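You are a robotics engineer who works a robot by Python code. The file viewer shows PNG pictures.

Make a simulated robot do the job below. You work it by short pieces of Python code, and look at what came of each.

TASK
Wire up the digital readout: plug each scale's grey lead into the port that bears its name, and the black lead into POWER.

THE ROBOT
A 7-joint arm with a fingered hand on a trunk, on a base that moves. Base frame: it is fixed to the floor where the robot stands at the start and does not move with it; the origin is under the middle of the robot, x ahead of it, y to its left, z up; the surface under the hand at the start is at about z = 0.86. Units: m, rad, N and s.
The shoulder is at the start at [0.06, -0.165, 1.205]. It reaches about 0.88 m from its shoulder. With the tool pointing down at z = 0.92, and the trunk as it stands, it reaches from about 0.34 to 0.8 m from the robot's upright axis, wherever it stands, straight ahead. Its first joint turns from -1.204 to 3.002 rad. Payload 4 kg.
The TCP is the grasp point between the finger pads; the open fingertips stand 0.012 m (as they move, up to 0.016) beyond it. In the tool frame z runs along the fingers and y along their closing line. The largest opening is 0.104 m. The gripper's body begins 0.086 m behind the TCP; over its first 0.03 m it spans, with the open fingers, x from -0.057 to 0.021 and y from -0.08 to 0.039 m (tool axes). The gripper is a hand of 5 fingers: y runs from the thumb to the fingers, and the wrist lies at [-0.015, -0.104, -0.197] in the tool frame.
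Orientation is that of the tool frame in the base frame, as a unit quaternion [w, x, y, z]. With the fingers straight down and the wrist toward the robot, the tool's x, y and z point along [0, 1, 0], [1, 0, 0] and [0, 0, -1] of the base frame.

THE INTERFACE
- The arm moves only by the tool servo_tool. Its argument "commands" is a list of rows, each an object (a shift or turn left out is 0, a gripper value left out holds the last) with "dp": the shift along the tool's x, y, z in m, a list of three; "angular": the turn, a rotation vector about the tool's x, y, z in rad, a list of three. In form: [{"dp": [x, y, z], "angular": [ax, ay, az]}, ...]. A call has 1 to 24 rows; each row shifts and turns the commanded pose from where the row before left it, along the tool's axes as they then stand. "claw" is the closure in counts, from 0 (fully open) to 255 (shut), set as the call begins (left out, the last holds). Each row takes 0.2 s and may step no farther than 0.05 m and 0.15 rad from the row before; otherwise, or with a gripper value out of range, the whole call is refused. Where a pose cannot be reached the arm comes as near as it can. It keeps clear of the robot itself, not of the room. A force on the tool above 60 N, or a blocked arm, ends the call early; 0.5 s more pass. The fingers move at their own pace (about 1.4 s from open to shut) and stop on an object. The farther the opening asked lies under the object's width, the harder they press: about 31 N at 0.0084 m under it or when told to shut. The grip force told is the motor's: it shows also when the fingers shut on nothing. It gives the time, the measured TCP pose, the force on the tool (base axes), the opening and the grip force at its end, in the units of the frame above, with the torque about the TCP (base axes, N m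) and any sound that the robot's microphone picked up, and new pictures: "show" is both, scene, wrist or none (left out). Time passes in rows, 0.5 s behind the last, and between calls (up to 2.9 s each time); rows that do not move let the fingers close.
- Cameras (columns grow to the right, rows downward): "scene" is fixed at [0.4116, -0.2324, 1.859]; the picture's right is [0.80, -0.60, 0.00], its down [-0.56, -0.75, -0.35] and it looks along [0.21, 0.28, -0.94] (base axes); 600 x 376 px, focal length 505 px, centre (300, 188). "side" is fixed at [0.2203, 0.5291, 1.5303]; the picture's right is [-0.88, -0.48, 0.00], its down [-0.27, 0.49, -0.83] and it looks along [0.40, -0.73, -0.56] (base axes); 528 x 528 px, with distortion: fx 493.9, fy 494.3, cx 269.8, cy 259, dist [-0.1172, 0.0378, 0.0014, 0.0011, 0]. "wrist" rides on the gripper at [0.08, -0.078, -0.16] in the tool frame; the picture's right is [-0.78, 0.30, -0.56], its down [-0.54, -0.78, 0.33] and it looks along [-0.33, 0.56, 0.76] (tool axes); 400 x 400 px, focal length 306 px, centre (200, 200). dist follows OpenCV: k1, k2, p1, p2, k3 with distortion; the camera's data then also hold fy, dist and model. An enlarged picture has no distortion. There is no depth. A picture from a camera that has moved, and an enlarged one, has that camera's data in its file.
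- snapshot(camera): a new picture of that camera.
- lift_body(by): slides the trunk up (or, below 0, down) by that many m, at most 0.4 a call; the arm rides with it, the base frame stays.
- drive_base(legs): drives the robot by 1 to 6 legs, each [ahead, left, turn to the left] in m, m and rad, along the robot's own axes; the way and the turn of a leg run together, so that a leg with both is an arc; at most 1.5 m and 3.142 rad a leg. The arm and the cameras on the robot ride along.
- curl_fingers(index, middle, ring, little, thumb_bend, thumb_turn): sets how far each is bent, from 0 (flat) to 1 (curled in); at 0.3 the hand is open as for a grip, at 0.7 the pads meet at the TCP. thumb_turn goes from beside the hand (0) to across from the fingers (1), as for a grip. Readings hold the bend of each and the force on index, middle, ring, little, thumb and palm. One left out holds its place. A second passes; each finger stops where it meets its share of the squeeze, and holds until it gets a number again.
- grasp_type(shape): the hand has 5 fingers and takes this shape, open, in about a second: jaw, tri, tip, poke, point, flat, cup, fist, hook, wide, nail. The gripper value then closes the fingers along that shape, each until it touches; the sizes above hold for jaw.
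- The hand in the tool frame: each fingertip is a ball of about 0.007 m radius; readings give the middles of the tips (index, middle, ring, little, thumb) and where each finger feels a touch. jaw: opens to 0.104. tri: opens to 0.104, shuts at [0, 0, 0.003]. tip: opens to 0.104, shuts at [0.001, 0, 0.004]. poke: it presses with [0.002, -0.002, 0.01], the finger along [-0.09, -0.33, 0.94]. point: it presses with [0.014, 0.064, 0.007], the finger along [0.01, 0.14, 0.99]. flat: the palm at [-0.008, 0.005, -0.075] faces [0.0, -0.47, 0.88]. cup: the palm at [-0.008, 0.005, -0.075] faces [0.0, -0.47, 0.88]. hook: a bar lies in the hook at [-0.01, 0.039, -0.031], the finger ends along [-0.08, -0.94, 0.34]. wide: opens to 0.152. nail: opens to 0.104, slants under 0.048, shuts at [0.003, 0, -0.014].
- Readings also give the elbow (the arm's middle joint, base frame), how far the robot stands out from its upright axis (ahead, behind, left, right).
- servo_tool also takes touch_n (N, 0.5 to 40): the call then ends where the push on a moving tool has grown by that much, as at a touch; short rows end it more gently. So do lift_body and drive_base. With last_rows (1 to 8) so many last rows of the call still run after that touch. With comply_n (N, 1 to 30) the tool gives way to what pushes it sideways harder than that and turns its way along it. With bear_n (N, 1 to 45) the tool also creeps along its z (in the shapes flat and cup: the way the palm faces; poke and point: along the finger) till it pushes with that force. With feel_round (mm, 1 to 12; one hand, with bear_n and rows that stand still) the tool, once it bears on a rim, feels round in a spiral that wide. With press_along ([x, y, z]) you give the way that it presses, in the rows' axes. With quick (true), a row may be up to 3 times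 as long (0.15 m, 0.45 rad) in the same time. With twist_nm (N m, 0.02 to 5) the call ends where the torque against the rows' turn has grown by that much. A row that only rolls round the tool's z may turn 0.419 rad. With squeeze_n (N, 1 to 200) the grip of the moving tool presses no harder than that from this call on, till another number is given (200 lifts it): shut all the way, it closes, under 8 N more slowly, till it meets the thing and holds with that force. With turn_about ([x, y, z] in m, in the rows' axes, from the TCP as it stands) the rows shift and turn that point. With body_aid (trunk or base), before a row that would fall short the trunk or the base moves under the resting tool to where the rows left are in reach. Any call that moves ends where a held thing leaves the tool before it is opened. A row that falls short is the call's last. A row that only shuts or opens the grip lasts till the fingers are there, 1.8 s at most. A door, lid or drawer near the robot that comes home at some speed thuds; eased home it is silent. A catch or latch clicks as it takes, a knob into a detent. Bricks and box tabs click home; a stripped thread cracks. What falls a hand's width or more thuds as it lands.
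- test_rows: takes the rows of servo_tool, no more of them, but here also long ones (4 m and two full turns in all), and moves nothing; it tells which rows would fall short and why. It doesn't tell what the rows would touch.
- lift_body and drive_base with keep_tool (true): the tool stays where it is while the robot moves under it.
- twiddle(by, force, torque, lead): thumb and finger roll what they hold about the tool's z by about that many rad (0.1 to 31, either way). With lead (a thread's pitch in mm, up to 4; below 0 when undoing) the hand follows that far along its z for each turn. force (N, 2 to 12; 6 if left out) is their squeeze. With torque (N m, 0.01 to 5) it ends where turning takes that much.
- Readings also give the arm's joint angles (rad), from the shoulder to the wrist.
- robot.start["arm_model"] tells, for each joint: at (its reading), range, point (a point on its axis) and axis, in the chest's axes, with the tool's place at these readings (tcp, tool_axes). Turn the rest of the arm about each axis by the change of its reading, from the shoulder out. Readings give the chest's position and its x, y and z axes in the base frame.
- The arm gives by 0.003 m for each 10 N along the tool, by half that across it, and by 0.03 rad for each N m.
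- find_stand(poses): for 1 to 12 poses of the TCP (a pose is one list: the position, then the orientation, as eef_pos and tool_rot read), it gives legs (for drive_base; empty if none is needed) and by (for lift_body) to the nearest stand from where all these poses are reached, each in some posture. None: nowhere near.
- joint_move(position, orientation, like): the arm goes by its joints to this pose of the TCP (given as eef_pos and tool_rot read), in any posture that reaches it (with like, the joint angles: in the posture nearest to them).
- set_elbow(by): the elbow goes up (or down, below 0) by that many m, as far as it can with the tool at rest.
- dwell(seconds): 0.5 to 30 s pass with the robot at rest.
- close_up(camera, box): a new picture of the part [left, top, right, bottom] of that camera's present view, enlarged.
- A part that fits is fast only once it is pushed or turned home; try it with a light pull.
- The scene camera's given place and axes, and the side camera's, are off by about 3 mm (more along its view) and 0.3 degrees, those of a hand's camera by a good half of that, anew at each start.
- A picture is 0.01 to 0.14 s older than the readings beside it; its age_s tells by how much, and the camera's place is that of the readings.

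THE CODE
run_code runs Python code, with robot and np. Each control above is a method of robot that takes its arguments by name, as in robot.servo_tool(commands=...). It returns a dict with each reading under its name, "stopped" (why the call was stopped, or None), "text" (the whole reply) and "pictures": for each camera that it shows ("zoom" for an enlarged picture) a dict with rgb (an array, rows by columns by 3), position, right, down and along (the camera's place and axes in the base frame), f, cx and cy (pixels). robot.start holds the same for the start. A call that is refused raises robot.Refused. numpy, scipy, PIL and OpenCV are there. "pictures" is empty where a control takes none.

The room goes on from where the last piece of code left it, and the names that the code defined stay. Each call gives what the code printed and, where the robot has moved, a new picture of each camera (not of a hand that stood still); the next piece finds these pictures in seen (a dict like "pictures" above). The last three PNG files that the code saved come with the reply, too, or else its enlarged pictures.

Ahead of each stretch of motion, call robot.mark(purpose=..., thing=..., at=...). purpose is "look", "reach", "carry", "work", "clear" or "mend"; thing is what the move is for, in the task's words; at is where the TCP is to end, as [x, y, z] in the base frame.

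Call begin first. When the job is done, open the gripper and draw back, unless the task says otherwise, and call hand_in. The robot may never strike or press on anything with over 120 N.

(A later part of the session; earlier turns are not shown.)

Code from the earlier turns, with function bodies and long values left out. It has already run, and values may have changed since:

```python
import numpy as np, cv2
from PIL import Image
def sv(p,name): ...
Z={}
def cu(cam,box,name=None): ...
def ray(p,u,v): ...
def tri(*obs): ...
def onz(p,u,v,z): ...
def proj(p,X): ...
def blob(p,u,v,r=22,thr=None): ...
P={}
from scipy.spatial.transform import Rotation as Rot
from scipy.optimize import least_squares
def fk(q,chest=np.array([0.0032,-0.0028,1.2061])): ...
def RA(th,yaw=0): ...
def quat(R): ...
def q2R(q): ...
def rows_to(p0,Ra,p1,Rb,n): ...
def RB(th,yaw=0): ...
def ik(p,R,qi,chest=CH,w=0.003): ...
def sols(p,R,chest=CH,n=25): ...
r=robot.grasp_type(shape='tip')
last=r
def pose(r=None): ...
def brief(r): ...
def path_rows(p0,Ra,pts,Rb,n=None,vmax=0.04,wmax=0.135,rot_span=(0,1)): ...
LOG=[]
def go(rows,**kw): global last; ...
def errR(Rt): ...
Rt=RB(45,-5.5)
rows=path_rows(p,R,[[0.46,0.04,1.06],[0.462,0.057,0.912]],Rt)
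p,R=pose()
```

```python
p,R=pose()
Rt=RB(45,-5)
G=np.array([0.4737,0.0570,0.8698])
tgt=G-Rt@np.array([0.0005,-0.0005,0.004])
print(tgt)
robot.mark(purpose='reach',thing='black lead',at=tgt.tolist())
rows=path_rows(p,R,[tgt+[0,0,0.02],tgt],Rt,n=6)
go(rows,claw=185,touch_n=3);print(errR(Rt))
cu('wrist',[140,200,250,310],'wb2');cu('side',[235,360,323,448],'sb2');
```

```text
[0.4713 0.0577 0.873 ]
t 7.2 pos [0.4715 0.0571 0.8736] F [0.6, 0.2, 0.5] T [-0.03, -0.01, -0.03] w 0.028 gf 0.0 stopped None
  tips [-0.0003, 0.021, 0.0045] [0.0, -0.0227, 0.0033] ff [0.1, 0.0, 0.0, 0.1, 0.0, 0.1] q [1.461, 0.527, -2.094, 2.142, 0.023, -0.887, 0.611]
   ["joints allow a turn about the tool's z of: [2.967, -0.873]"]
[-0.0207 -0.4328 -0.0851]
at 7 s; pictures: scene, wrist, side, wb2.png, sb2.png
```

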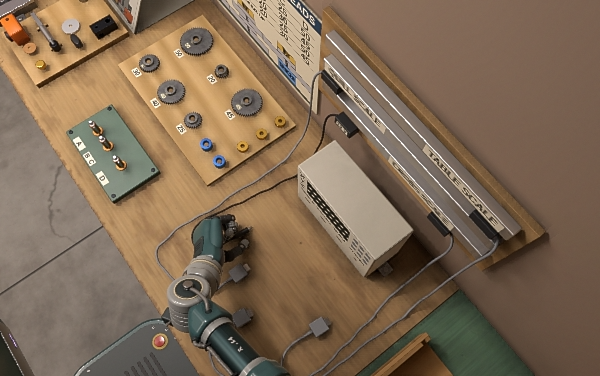

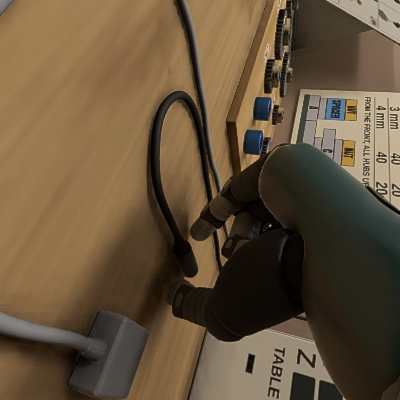

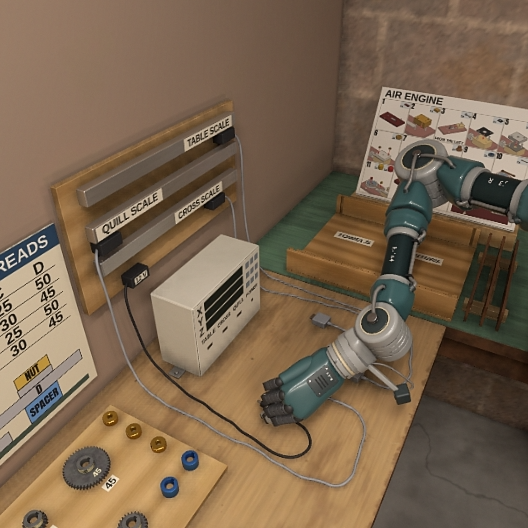

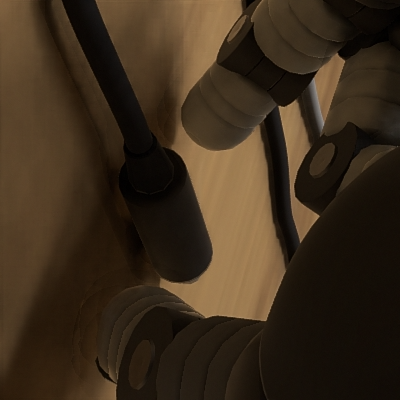

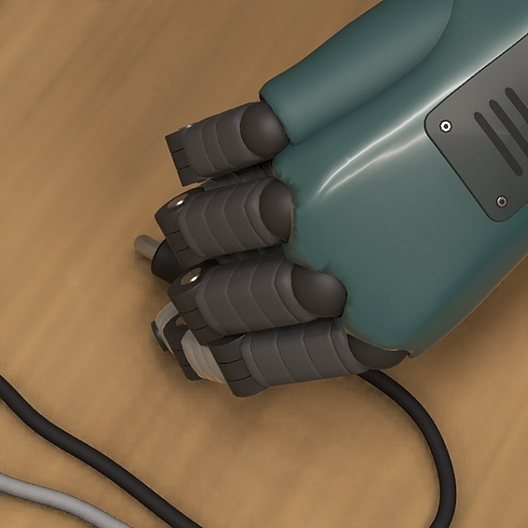

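```python
def step(d,n=1):
    R=pose()[1];return [{'dp':(R.T@np.array(d,float)/n).tolist()} for _ in range(n)]
go(step([0,0.0003,-0.0017]),touch_n=3)
go([{'dp':[0,0,0]}]*2,claw=255)
cu('wrist',[140,200,250,310],'wb3');cu('side',[235,360,323,448],'sb3');
```

```text
t 7.7 pos [0.4715 0.0583 0.8718] F [0.1, -0.2, -0.4] T [0.01, 0.0, 0.01] w 0.028 gf 0.0 stopped None
  tips [-0.0003, 0.021, 0.0045] [0.0, -0.0227, 0.0033] ff [0.0, 0.1, 0.0, 0.0, 0.1, 0.0] q [1.456, 0.527, -2.094, 2.142, 0.019, -0.888, 0.611]
   ["joints allow a turn about the tool's z of: [2.967, -0.873]"]
t 9.6 pos [0.4724 0.0591 0.8759] F [0.8, 1.5, 2.8] T [-0.1, 0.22, -0.08] w 0.0035 gf 30.4 stopped None
  tips [0.0031, -0.0018, 0.0008] [-0.0046, -0.0025, -0.0005] ff [0.0, 0.0, 0.0, 0.0, 0.1, 0.0] q [1.459, 0.527, -2.089, 2.145, 0.017, -0.888, 0.611]
   ['mean force: [-0.14, 0.27, 1.12]', "joints allow a turn about the tool's z of: [2.967, -0.873]"]
at 10 s; pictures: scene, wrist, side, wb3.png, sb3.png
```

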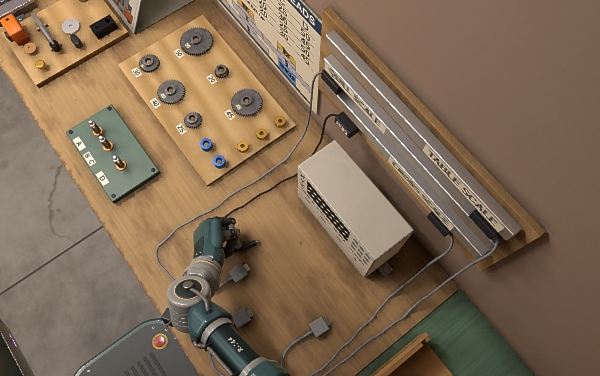

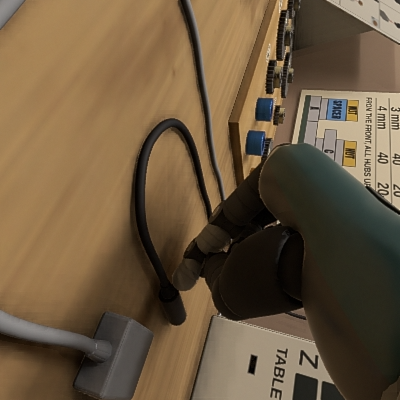

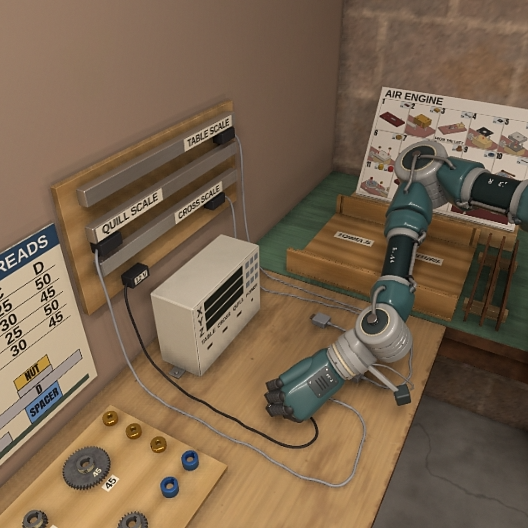

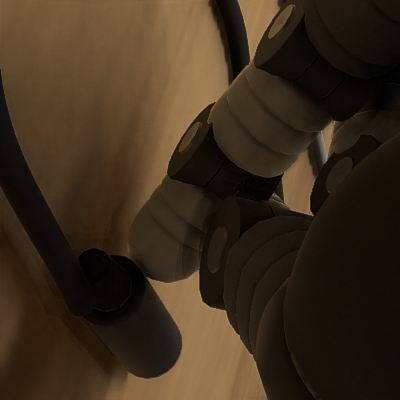

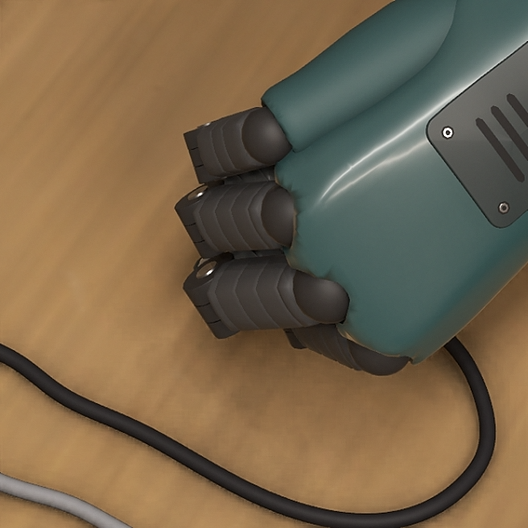

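```python
r=robot.snapshot(camera='wrist');print(r['text'])
cu('scene',[200,205,300,275],'c4');cu('wrist',[120,230,240,350],'wb4');
im=Z['wb4']['rgb'].astype(float)/255;Image.fromarray((im**0.55*255).astype(np.uint8)).resize((800,800),Image.BICUBIC).save('wb4.png')
```

```text
taken
at 10 s; pictures: c4.png, wb4.png
```

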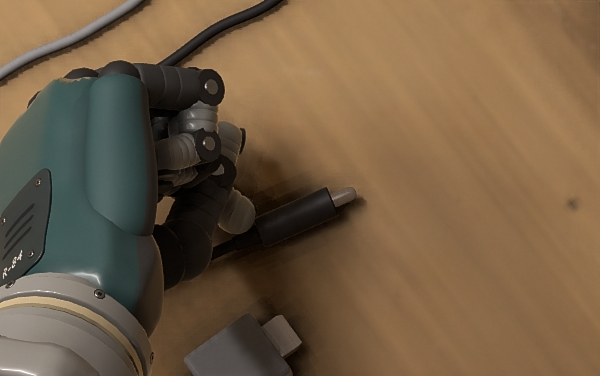

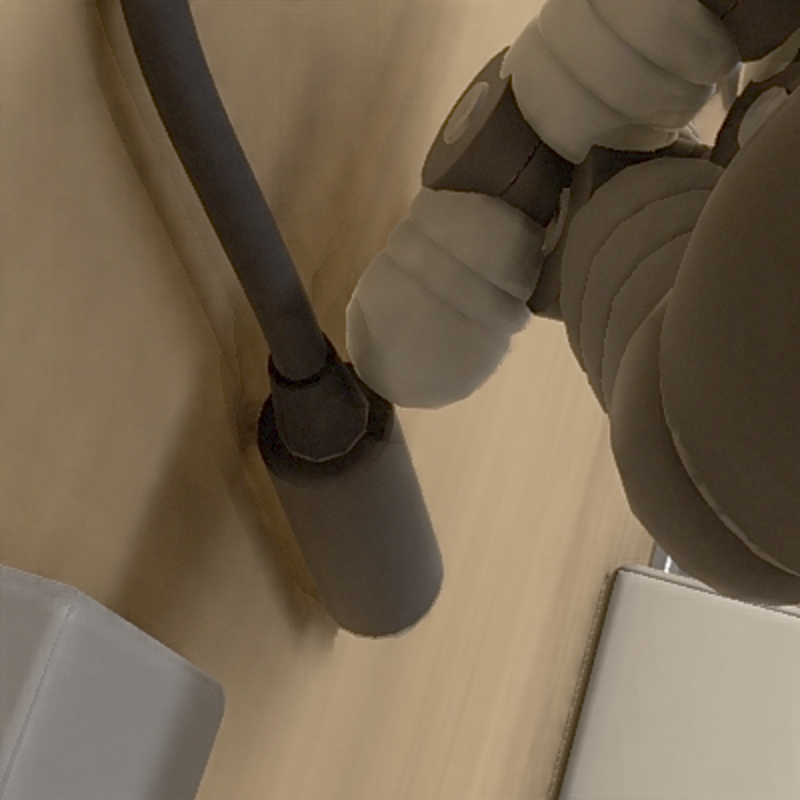

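```python
Cc={'TABLE':(164,63),'CROSS':(229,143),'QUILL':(296,225),'POWER':(364,311)}
for k in Cc: print(k,proj(Z['pc0'],P[k])-np.array(Cc[k]))
# shift of scene camera that fits the ports and the cross plug
pts=[(Z['pc0'],P[k],Cc[k]) for k in Cc]+[(Z['i'],X,b) for X,b in zip(np.array([[0.5019,-0.1978,0.877],[0.4733,-0.1945,0.877],[0.4758,-0.1686,0.877],[0.5044,-0.1715,0.877]]),[(342,154),(283,195),(248,133),(307,96)])]
def adj(p,x):
    q=dict(p);Rr=Rot.from_rotvec(x[3:]).as_matrix()
    q['position']=np.array(p['position'])+x[:3]
    for k in('right','down','along'): q[k]=Rr@p[k]
    return q
f=lambda x:np.r_[np.concatenate([(proj(adj(p,x),X)-uv)/2 for p,X,uv in pts]),x[:3]/0.003,x[3:]/0.005]
xs=least_squares(f,np.zeros(6)).x;print(xs,f(xs).round(1))
sc=lambda p:adj(p,xs)
p,R=pose()
X,e=tri((Z['sb3'],186,126),(sc(Z['c4']),210,88));print('little PIP',X,e,R.T@(X-p))
for q in [(260,233),(332,203),(355,192)]: print(onz(sc(Z['c4']),*q,0.8687))
for q in [(163,212),(190,287),(150,180)]: print('w',onz(Z['wb4'],*q,0.8687))
print(tri((sc(Z['c4']),260,233),(Z['wb4'],163,212)),tri((sc(Z['c4']),332,203),(Z['wb4'],190,287)))
```

```text
TABLE [-3.5719 10.3103]
CROSS [-4.34   10.5176]
QUILL [-5.4292 11.0925]
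POWER [-5.1651 10.365 ]
[-0.0014 -0.0005  0.0002 -0.001   0.0046 -0.0047] [ 0.5  0.1  0.3  0.  -0.   0.   0.3 -0.6  0.4  0.2 -0.8 -1.2 -0.7  1.1  0.1  0.4 -0.5 -0.2  0.1 -0.2  0.9 -0.9]
little PIP [0.4762 0.0656 0.9403] [2.6, 2.6] [-0.0483  0.0069 -0.0427]
[0.4614 0.03   0.8687]
[0.4895 0.023  0.8687]
[0.4989 0.0213 0.8687]
w [0.4574 0.0277 0.8687]
w [0.4843 0.0217 0.8687]
w [0.447  0.0297 0.8687]
(array([0.4616, 0.0294, 0.8674]), [0.9, 0.9]) (array([0.4897, 0.023 , 0.8671]), [0.5, 0.5])
at 10 s; pictures: none, as the robot has not moved
```

```python
p,R=pose()
TH=40
Rt=RB(TH,-13.3)
G=np.array([0.4701,0.0274,0.8690])
tgt=G-Rt@np.array([0.0003,-0.0005,0.004])
print(tgt)
robot.mark(purpose='mend',thing='black lead',at=tgt.tolist())
rows=path_rows(p,R,[p+[0,0,0.025],tgt+[0,0,0.028],tgt+[0,0,0.016]],Rt,n=6)
go(rows,claw=180);print(errR(Rt))
p,R=pose()
go(path_rows(p,R,[tgt+[0,0,-0.001]],Rt,n=4),touch_n=2);print(errR(Rt))
def gam(name,g=0.55,s=800):
    im=Z[name]['rgb'].astype(float)/255;h,w=im.shape[:2];Image.fromarray((im**g*255).astype(np.uint8)).resize((s,int(s*h/w)),Image.BICUBIC).save(name+'.png')
cu('wrist',[140,200,250,310],'wb5');gam('wb5');cu('scene',[200,205,300,275],'c5');
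```

```text
[0.4679 0.0284 0.8723]
t 11.5 pos [0.4674 0.0278 0.8833] F [0.1, 0.3, -0.2] T [0.01, -0.02, 0.01] w 0.0292 gf 0.1 stopped None
  tips [-0.0001, 0.0221, 0.0038] [0.0004, -0.023, 0.0031] ff [0.1, 0.0, 0.0, 0.0, 0.0, 0.1] q [1.503, 0.585, -2.079, 2.199, 0.166, -0.948, 0.661]
   ["joints allow a turn about the tool's z of: [2.618, -0.873]"]
[-0.0757  0.5847 -0.0746]
t 12.8 pos [0.4673 0.0267 0.8732] F [0.4, 0.3, 0.9] T [0.0, 0.03, 0.0] w 0.0292 gf 0.1 stopped None
  tips [-0.0001, 0.0221, 0.0038] [0.0004, -0.023, 0.0031] ff [0.1, 0.0, 0.1, 0.0, 0.0, 0.0] q [1.464, 0.585, -2.08, 2.178, 0.115, -0.946, 0.668]
   ["joints allow a turn about the tool's z of: [2.793, -0.873]"]
[-0.0402 -0.0404 -0.0379]
at 13 s; pictures: scene, wrist, side, wb5.png, c5.png
```

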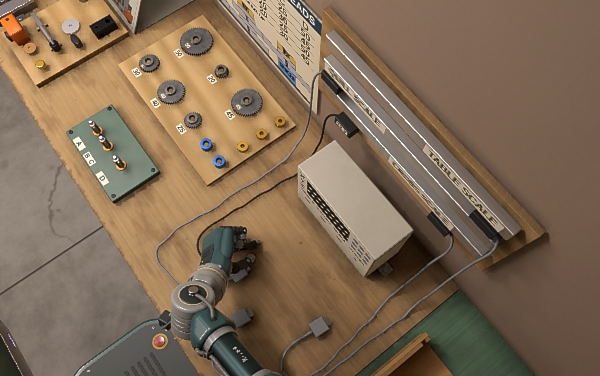

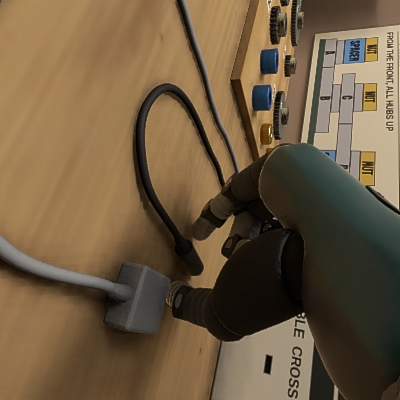

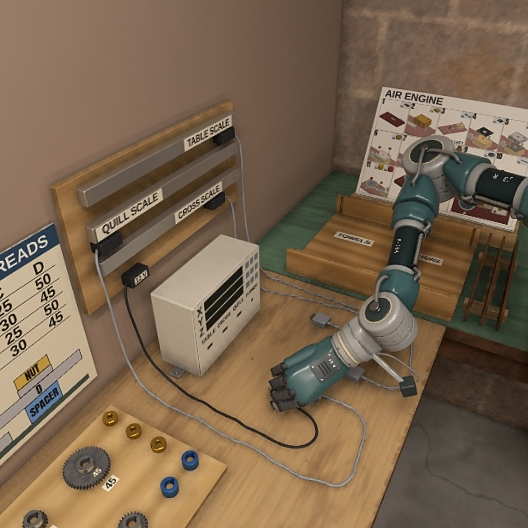

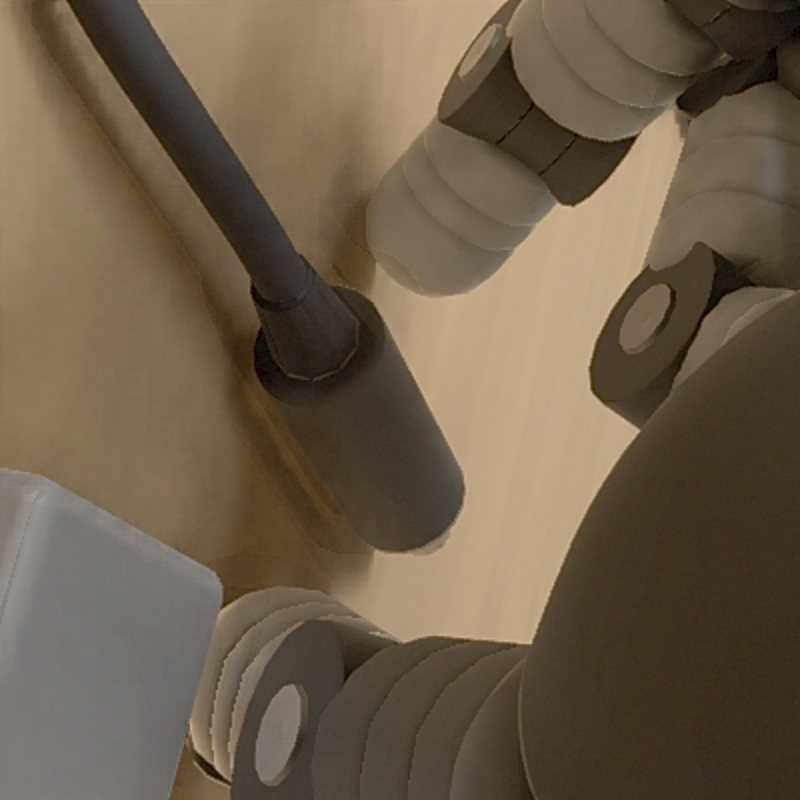

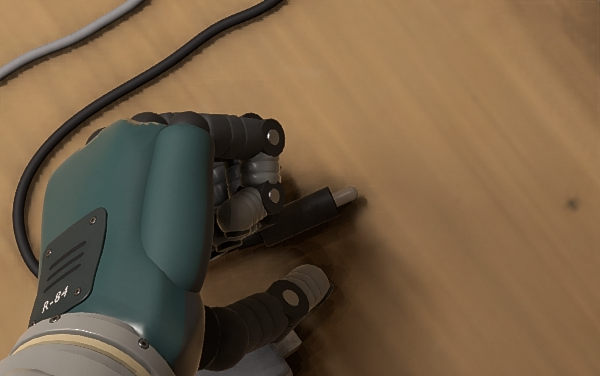

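```python
go(step([0.0003,0.0010,-0.0026],2),touch_n=2)
go([{'dp':[0,0,0]}]*2,claw=255,squeeze_n=6)
cu('wrist',[140,200,250,310],'wb6');gam('wb6');cu('scene',[200,205,300,275],'c6');
```

```text
t 13.9 pos [0.4693 0.0272 0.8729] F [0.8, 0.7, 1.5] T [-0.01, 0.01, -0.02] w 0.031 gf 0.0 stopped stopped in row 2: the force on the tool changed by as much as was asked; the commanded pose now lies on the row's line, as far along as the tool got
  tips [-0.0001, 0.0221, 0.0038] [-0.0012, -0.0235, 0.003] ff [0.6, 0.0, 0.0, 0.1, 0.7, 0.0] q [1.461, 0.583, -2.079, 2.173, 0.113, -0.944, 0.667]
   ['touch: [[0.0027, 0.0243, 0.0124], -, -, -, [0.0031, -0.0268, 0.0121]]', "joints allow a turn about the tool's z of: [2.793, -0.873]", "stopped in row 2: the force on the tool changed by as much as was asked; the commanded pose now lies on the row's line, as far along as the tool got"]
t 14.8 pos [0.4686 0.0273 0.8713] F [0.2, 0.8, 3.0] T [0.02, -0.01, 0.03] w 0.0173 gf 0.0 stopped None
  tips [0.001, 0.0167, 0.0047] [0.0004, -0.017, 0.0032] ff [2.0, 0.1, 0.0, 0.0, 0.0, 0.0] q [1.459, 0.581, -2.077, 2.175, 0.112, -0.946, 0.667]
   ['mean force: [-0.17, 0.02, 1.39]', 'touch: [[0.0032, 0.0174, 0.0131], -, -, -, -]', "joints allow a turn about the tool's z of: [2.793, -0.873]"]
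at 15 s; pictures: scene, wrist, side, wb6.png, c6.png
```

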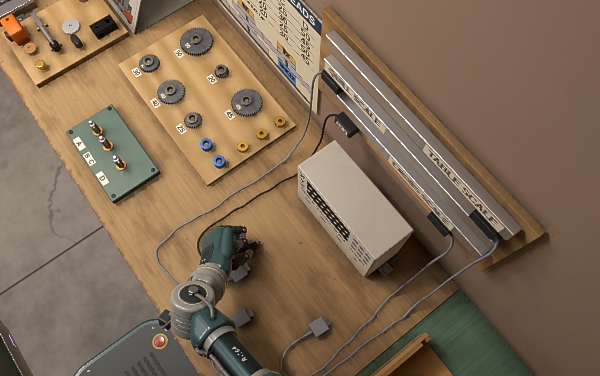

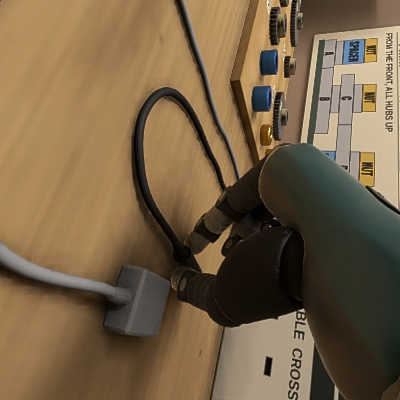

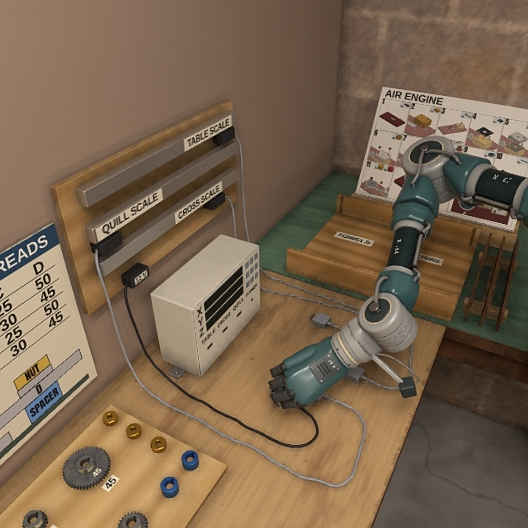

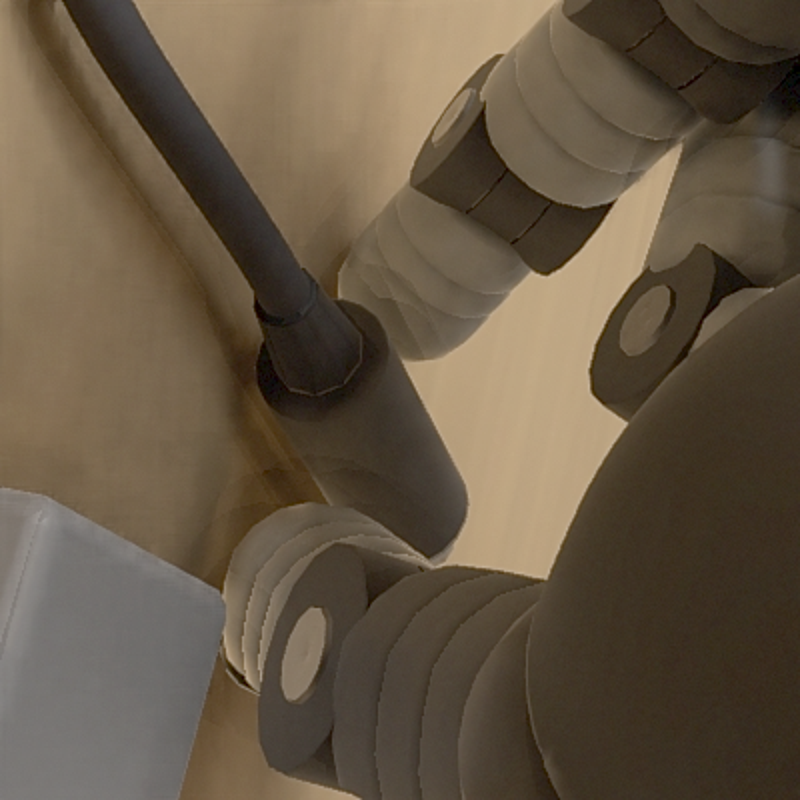

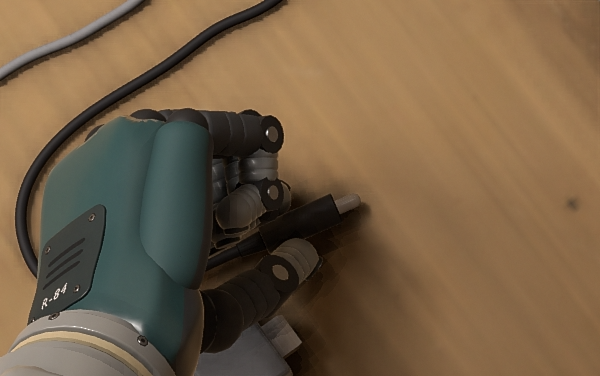

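```python
go([{'dp':[0,0,0]}]*3)
cu('wrist',[140,200,250,310],'wb6');gam('wb6');cu('scene',[200,205,300,275],'c6');
```

```text
t 16.3 pos [0.4688 0.0272 0.8718] F [0.1, 1.1, 3.1] T [0.03, 0.0, 0.05] w 0.0047 gf 5.8 stopped None
  tips [0.0016, 0.0092, 0.0034] [0.0001, -0.0116, 0.0037] ff [8.4, 0.0, 0.0, 0.0, 6.2, 0.0] q [1.459, 0.583, -2.077, 2.175, 0.112, -0.946, 0.667]
   ['mean force: [0.4, 1.19, 3.15]', 'touch: [[0.0016, 0.0058, 0.0067], -, -, -, [0.0013, -0.0072, 0.0055]]', "joints allow a turn about the tool's z of: [2.793, -0.873]"]
at 16 s; pictures: scene, wrist, side, wb6.png, c6.png
```

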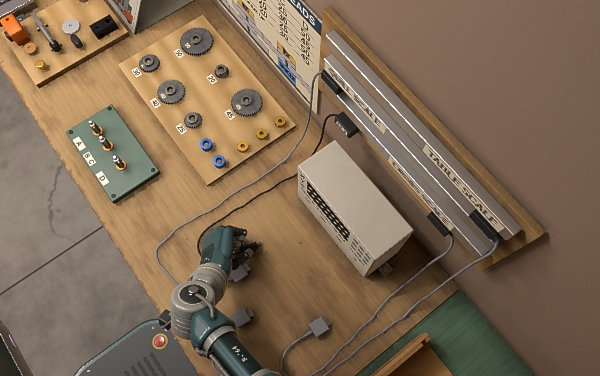

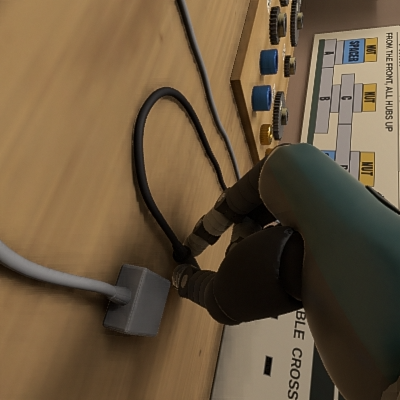

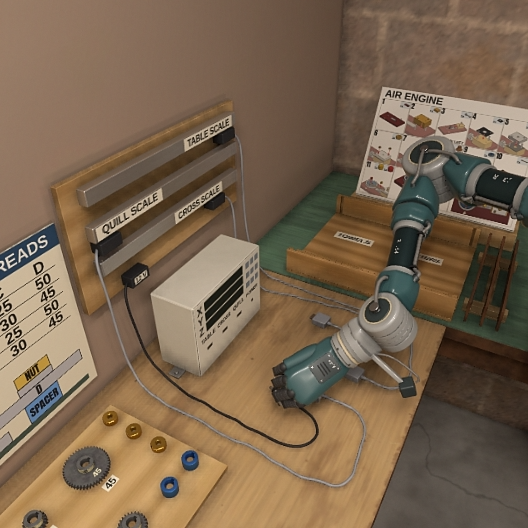

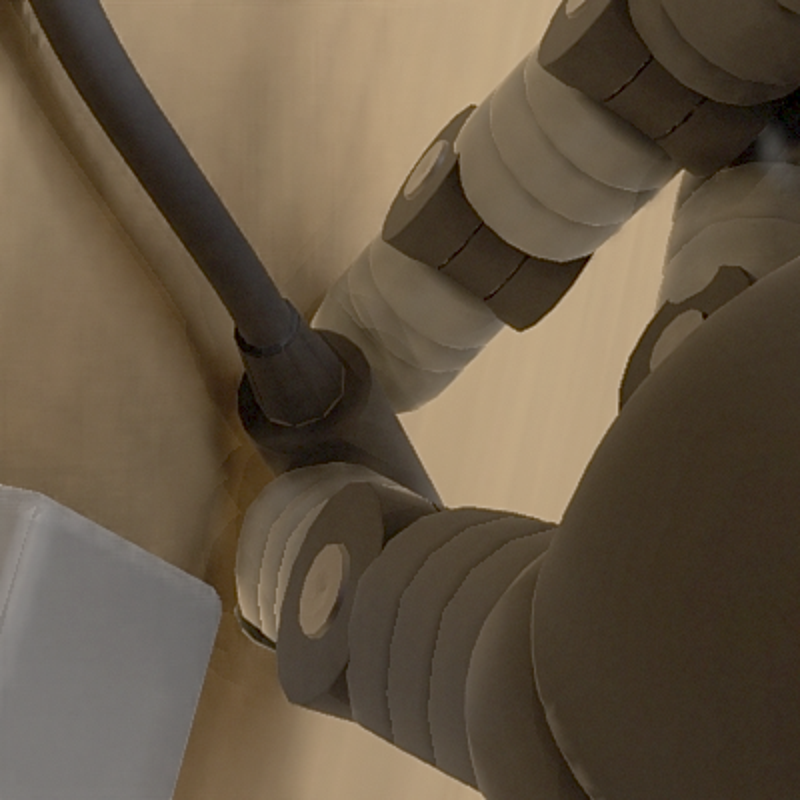

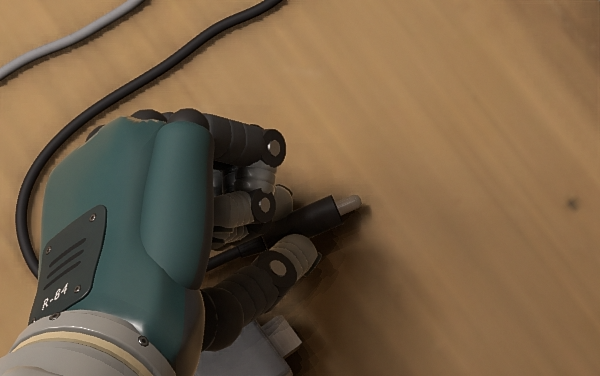

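```python
p,R=pose()
robot.mark(purpose='carry',thing='black lead',at=(p+[0.005,-0.003,0.04]).tolist())
go(step([0,0,0.004])+step([0,0,0.008])+step([0.005,-0.003,0.028],2))
cu('wrist',[140,200,250,310],'wb7');gam('wb7');cu('scene',[200,200,300,270],'c7');cu('side',[235,340,323,428],'sb7');
```

```text
t 17.5 pos [0.4719 0.0251 0.9114] F [-0.1, 0.3, -1.4] T [-0.02, -0.01, 0.0] w 0.0041 gf 2.9 stopped None
  tips [0.0016, 0.0092, 0.0034] [0.0, -0.0125, 0.0037] ff [3.4, 0.1, 0.0, 0.0, 3.5, 0.0] q [1.557, 0.609, -2.046, 2.231, 0.239, -0.946, 0.621]
   ['touch: [[0.0024, 0.0036, 0.0057], -, -, -, [0.0019, -0.0069, 0.0049]]', "joints allow a turn about the tool's z of: [2.618, -0.873]"]
at 18 s; pictures: scene, wrist, side, wb7.png, c7.png, sb7.png
```

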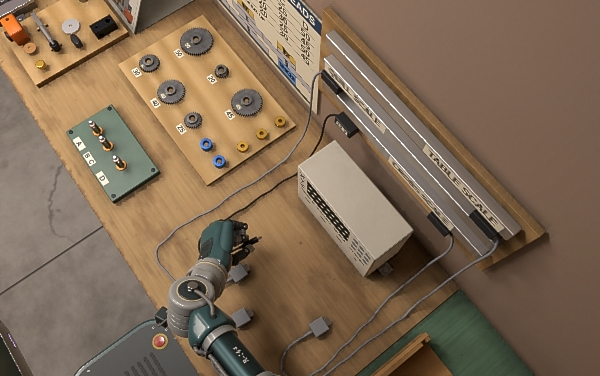

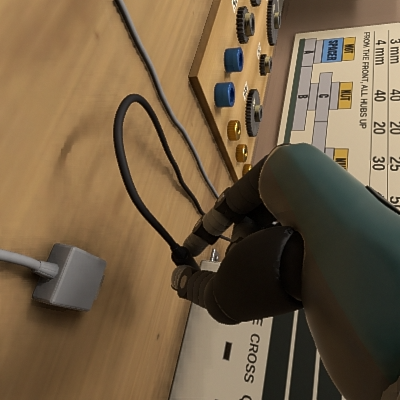

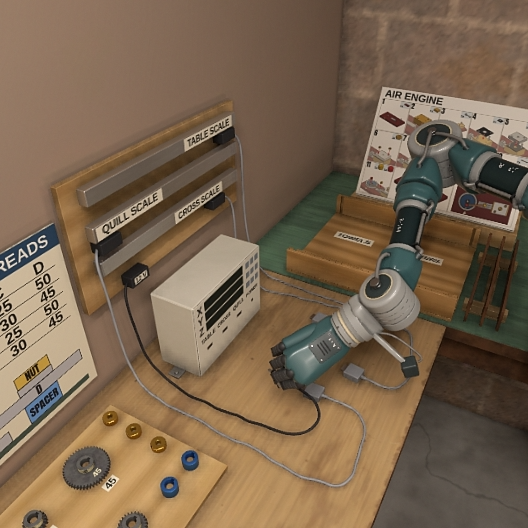

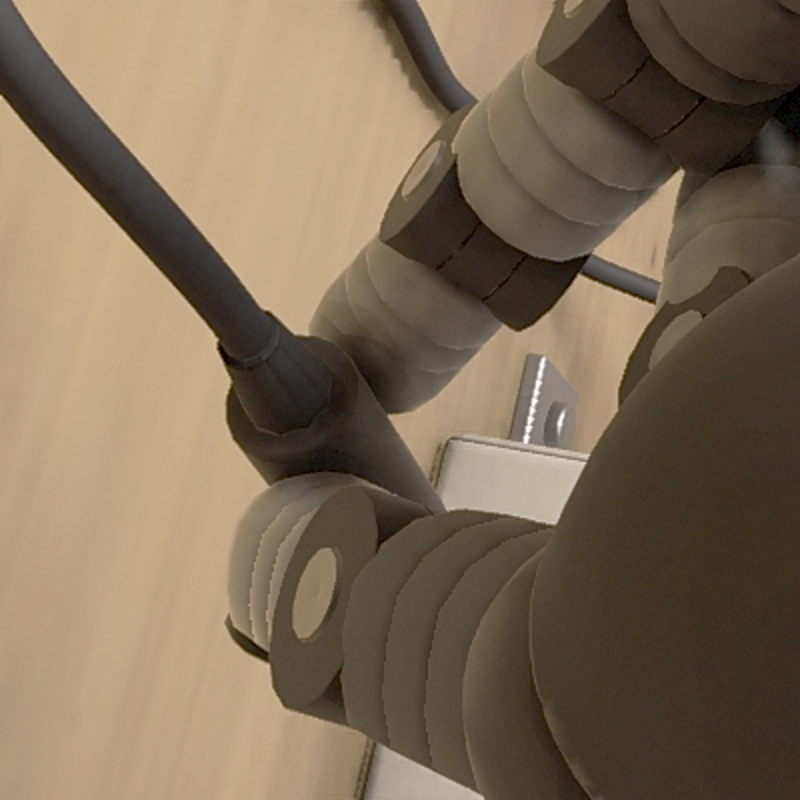

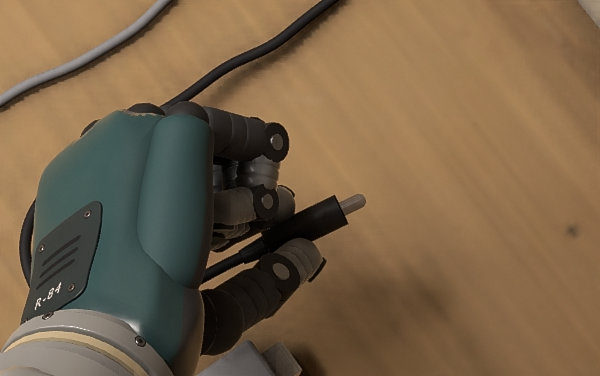

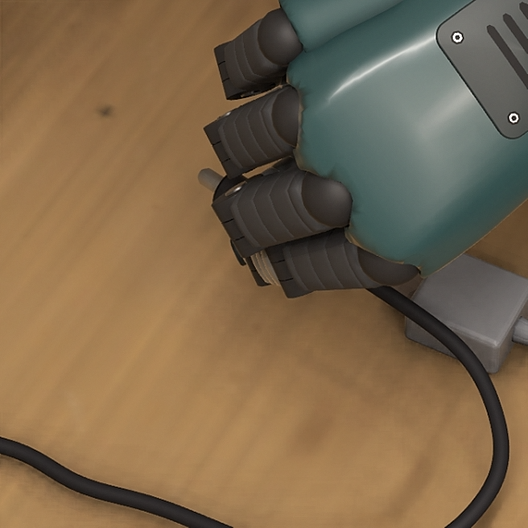

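```python
go([{'dp':[0,0,0]}]*2,claw=255,squeeze_n=10);print(last['bend'])
cu('wrist',[140,200,250,310],'wb8');gam('wb8');cu('scene',[200,200,300,270],'c8');cu('side',[235,340,323,428],'sb8');
```

```text
t 18.4 pos [0.4722 0.0248 0.911 ] F [-1.1, 0.6, 0.4] T [0.03, -0.02, -0.01] w 0.0029 gf 4.8 stopped None
  tips [0.0009, 0.0092, 0.0052] [-0.0001, -0.012, 0.0031] ff [4.9, 0.0, 0.0, 0.0, 4.8, 0.0] q [1.555, 0.611, -2.046, 2.231, 0.237, -0.946, 0.621]
   ['mean force: [-0.12, 0.13, 0.11]', 'touch: [[0.0014, 0.0038, 0.0066], -, -, -, [0.0024, -0.0072, 0.0057]]', "joints allow a turn about the tool's z of: [2.618, -0.873]"]
[0.66, 0.98, 1.0, 1.0, 0.67, 1.0]
at 19 s; pictures: scene, wrist, side, wb8.png, c8.png, sb8.png
```

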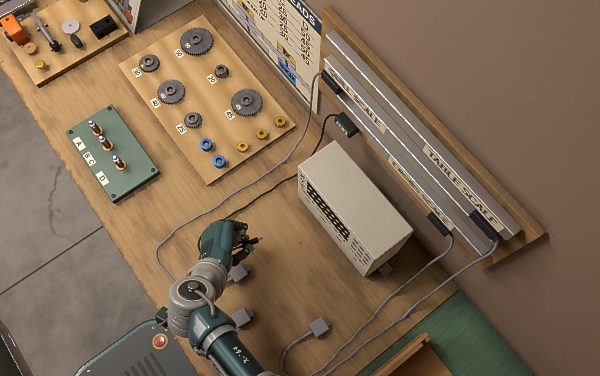

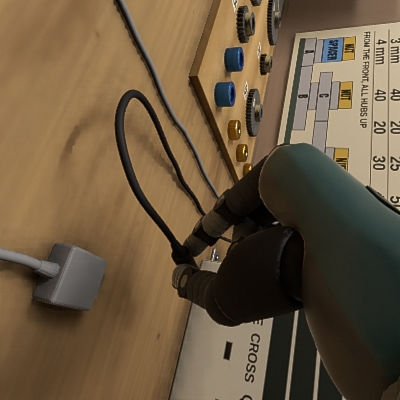

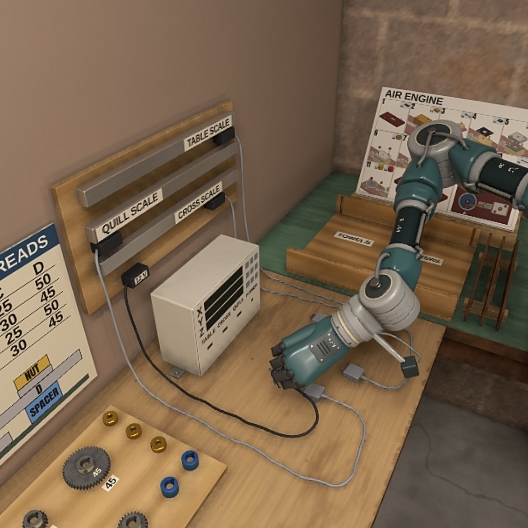

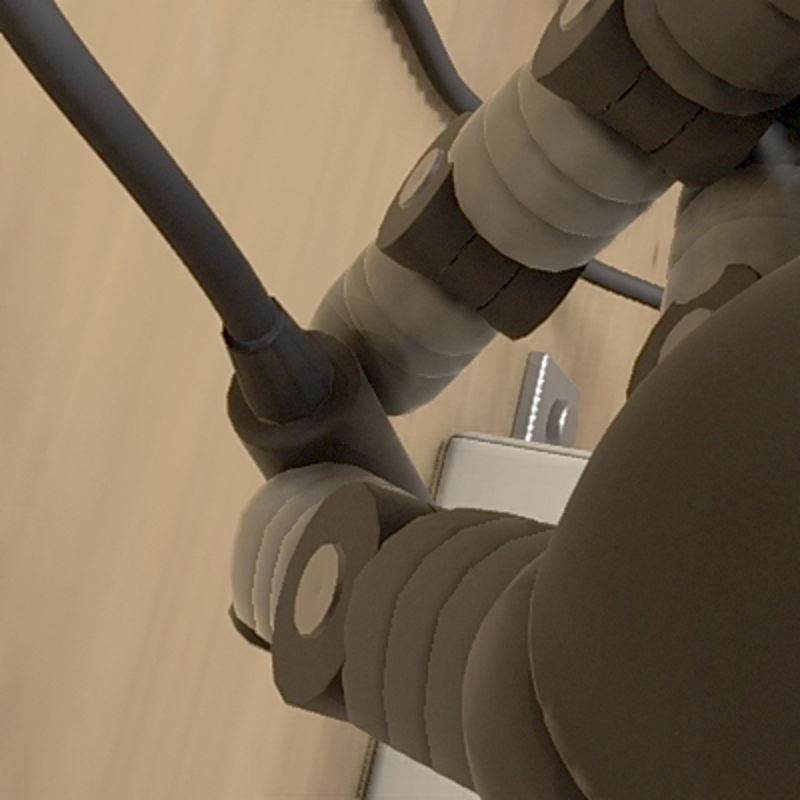

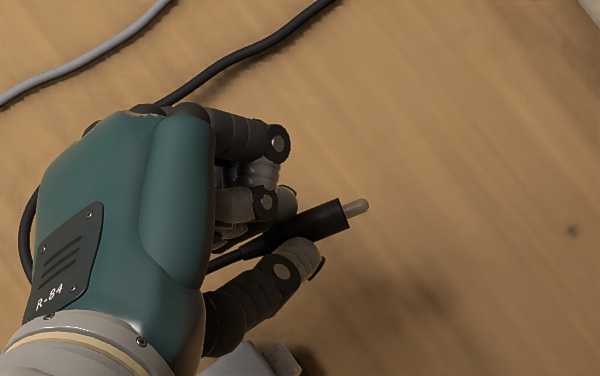

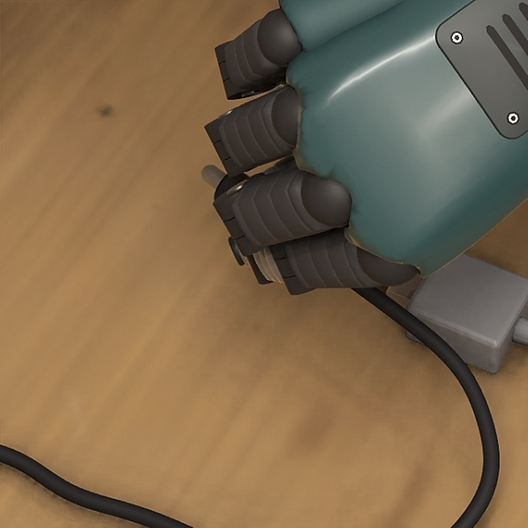

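```python
p,R=pose()
tip,e=tri((sc(Z['c8']),368,205),(Z['sb8'],204,169));print('pin tip',tip,e,R.T@(tip-p))
rear,e=tri((sc(Z['c8']),266,242),(Z['wb8'],147.5,197));print('rear',rear,e,R.T@(rear-p))
rel,e=tri((sc(Z['c8']),243,253),(Z['wb8'],126,161));print('relief',rel,e,R.T@(rel-p))
d=tip-rear;print(np.linalg.norm(d),np.degrees(np.arctan2(d[1],d[0])),np.degrees(np.arcsin(d[2]/np.linalg.norm(d))))
d=rear-rel;print(np.linalg.norm(d),np.degrees(np.arctan2(d[1],d[0])),np.degrees(np.arcsin(d[2]/np.linalg.norm(d))))
print('on table:',tri((sc(Z['c5']),355,192),(Z['wb5'],215,268)),onz(sc(Z['c5']),355,192,0.867),onz(Z['bk'],136,210,0.867))
cu('scene',[310,220,380,264],'pc1');cu('side',[225,275,275,325],'ps1');
```

```text
pin tip [0.5023 0.0127 0.9076] [0.2, 0.2] [-0.0223 -0.005   0.0232]
rear [0.4651 0.0237 0.9056] [0.5, 0.5] [ 0.0086 -0.0027 -0.0001]
relief [0.4562 0.0264 0.9041] [0.1, 0.1] [ 0.0167 -0.0021 -0.005 ]
0.03885769822755375 -16.537319476444765 2.9901135629710263
0.009413460873921222 -16.914103135423083 9.060617867425874
on table: (array([0.4989, 0.0215, 0.868 ]), [0.0, 0.0]) [0.499  0.0217 0.867 ] [0.503  0.0531 0.867 ]
at 19 s; pictures: pc1.png, ps1.png
```

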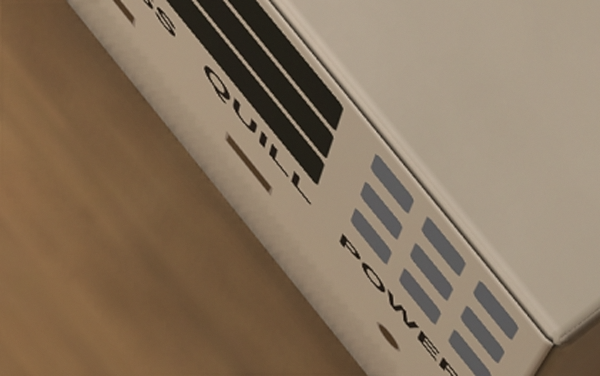

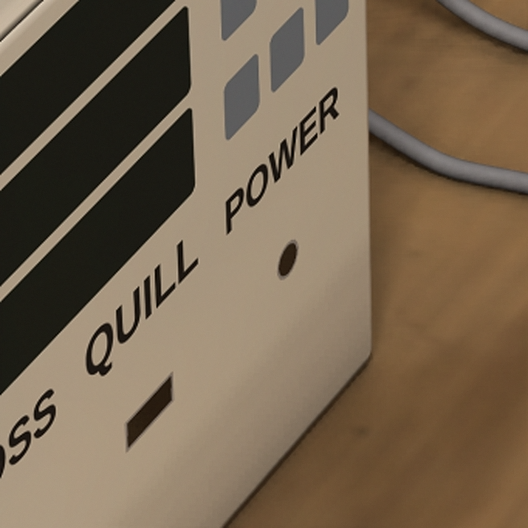

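```python
p,R=pose()
tip_t=R.T@(tip-p)
print(tri((sc(Z['pc1']),388,337),(Z['ps1'],287.5,259)),P['POWER'])
Rt=RB(38.5,3.0)
port=np.array([0.618,-0.129,0.9132])
tgt=port+[-0.012,0,0]-Rt@tip_t;print(tgt)
rows=path_rows(p,R,[[0.54,0.02,0.94],[0.545,-0.128,0.935],tgt],Rt,vmax=0.022)
print(len(rows),robot.test_rows(commands=rows)['text'])
robot.mark(purpose='carry',thing='black lead',at=tgt.tolist())
go(rows);print(errR(Rt))
cu('wrist',[140,200,250,310],'wb9');gam('wb9');cu('scene',[300,222,400,285],'c9');cu('side',[215,265,303,353],'sb9');
```

```text
(array([ 0.6174, -0.1292,  0.9135]), [0.1, 0.1]) [ 0.6178 -0.1291  0.9136]
[ 0.5739 -0.1257  0.9175]
13 every row is in reach
fingertips at the last pose, as now bent (base frame): [[0.577, -0.117, 0.913], [0.547, -0.131, 0.967], [0.555, -0.133, 0.982], [0.561, -0.133, 0.993], [0.577, -0.138, 0.915]]
t 21.5 pos [ 0.5748 -0.1269  0.9168] F [0.3, 0.0, 0.7] T [-0.02, -0.01, -0.01] w 0.0039 gf 4.2 stopped None
  tips [0.0009, 0.0092, 0.0052] [-0.0001, -0.012, 0.0031] ff [4.8, 0.1, 0.0, 0.0, 4.5, 0.0] q [1.969, 0.81, -2.541, 1.838, 0.525, 0.073, 0.197]
   ['touch: [[0.0024, 0.0034, 0.0057], -, -, -, [0.0024, -0.0072, 0.0053]]', "joints allow a turn about the tool's z of: [3.84, 0.0]"]
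[-0.0497  0.3242 -0.1019]
at 21 s; pictures: scene, wrist, side, wb9.png, c9.png, sb9.png
```

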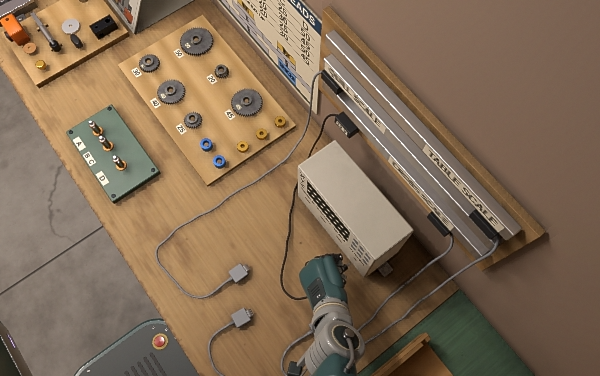

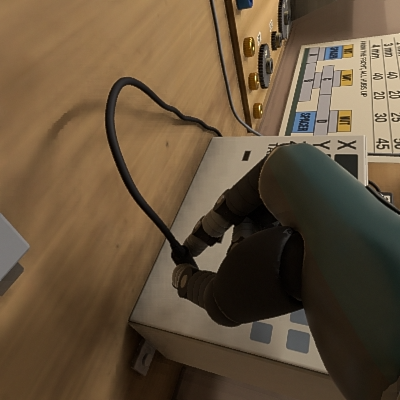

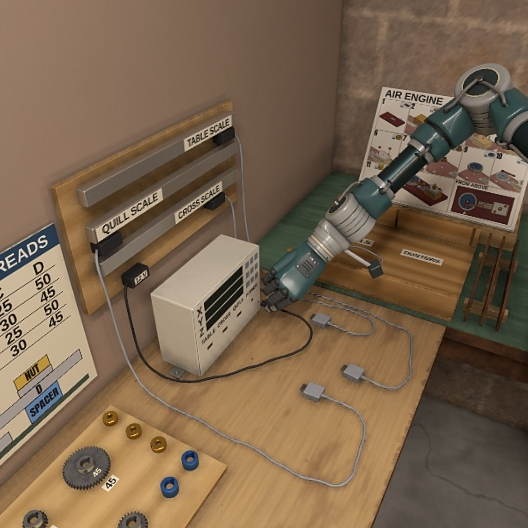

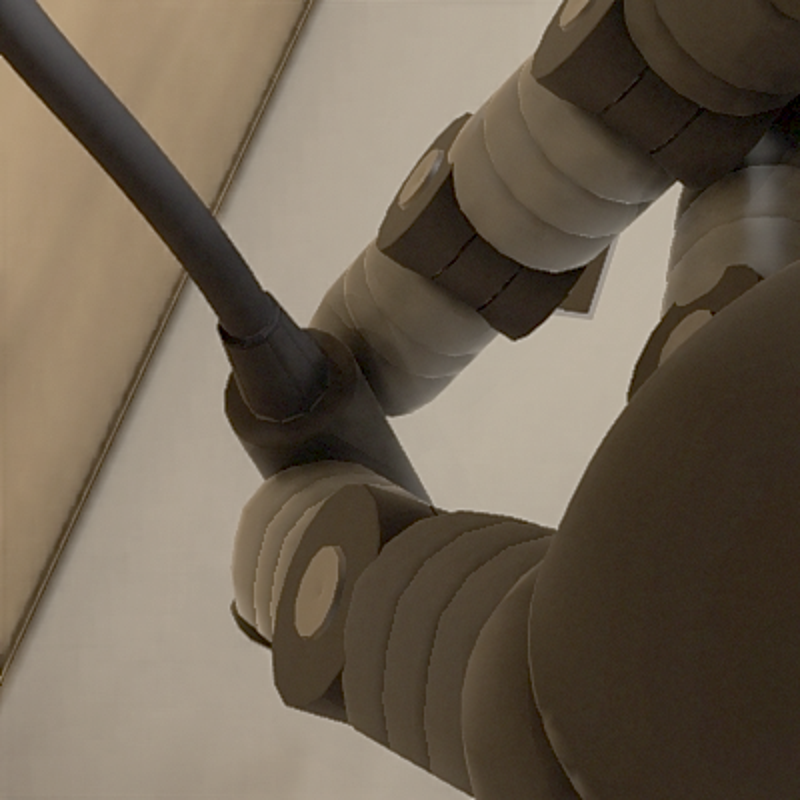

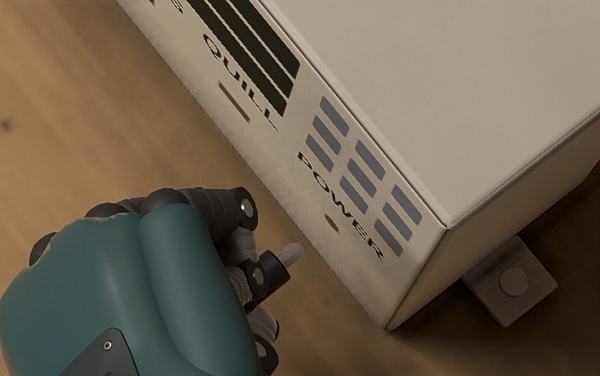

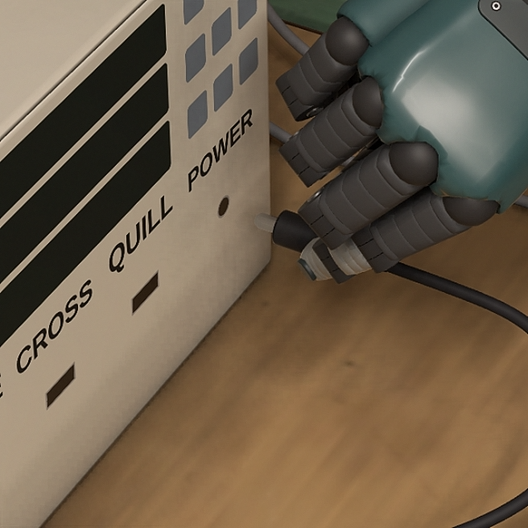

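```python
def crop(name,u,v,r,out,s=8,g=0.7,marks=[]):
    im=Z[name]['rgb'];u0,v0=int(u-r),int(v-r)
    c=im[max(v0,0):v0+2*r,max(u0,0):u0+2*r].astype(float)/255
    c=cv2.resize((c**g*255).astype(np.uint8),None,fx=s,fy=s,interpolation=cv2.INTER_CUBIC)
    u0,v0=max(u0,0),max(v0,0)
    for t in range(-(-u0//10)*10,u0+2*r,10):
        cv2.line(c,((t-u0)*s,0),((t-u0)*s,10),(255,255,0),1);cv2.putText(c,str(t),((t-u0)*s-12,22),0,0.4,(255,255,0),1)
    for t in range(-(-v0//10)*10,v0+2*r,10):
        cv2.line(c,(0,(t-v0)*s),(10,(t-v0)*s),(255,255,0),1);cv2.putText(c,str(t),(12,(t-v0)*s+4),0,0.4,(255,255,0),1)
    for m in marks:
        cv2.drawMarker(c,(int(round((m[0]-u0)*s)),int(round((m[1]-v0)*s))),(255,0,0),cv2.MARKER_CROSS,9,1)
    Image.fromarray(c).save(out+'.png')
p,R=pose();X=p+R@tip_t;print(X)
crop('c9',300,250,50,'k1',marks=[proj(sc(Z['c9']),X),proj(sc(Z['c9']),port)])
crop('sb9',260,220,50,'k2',marks=[proj(Z['sb9'],X),proj(Z['sb9'],port)])
print(proj(sc(Z['c9']),X),proj(sc(Z['c9']),port),proj(Z['sb9'],X),proj(Z['sb9'],port))
```

```text
[ 0.6069 -0.1302  0.9123]
[308.0512 246.0428] [332.7987 221.5466] [252.7275 216.8144] [221.9088 206.855 ]
at 21 s; pictures: k1.png, k2.png
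```

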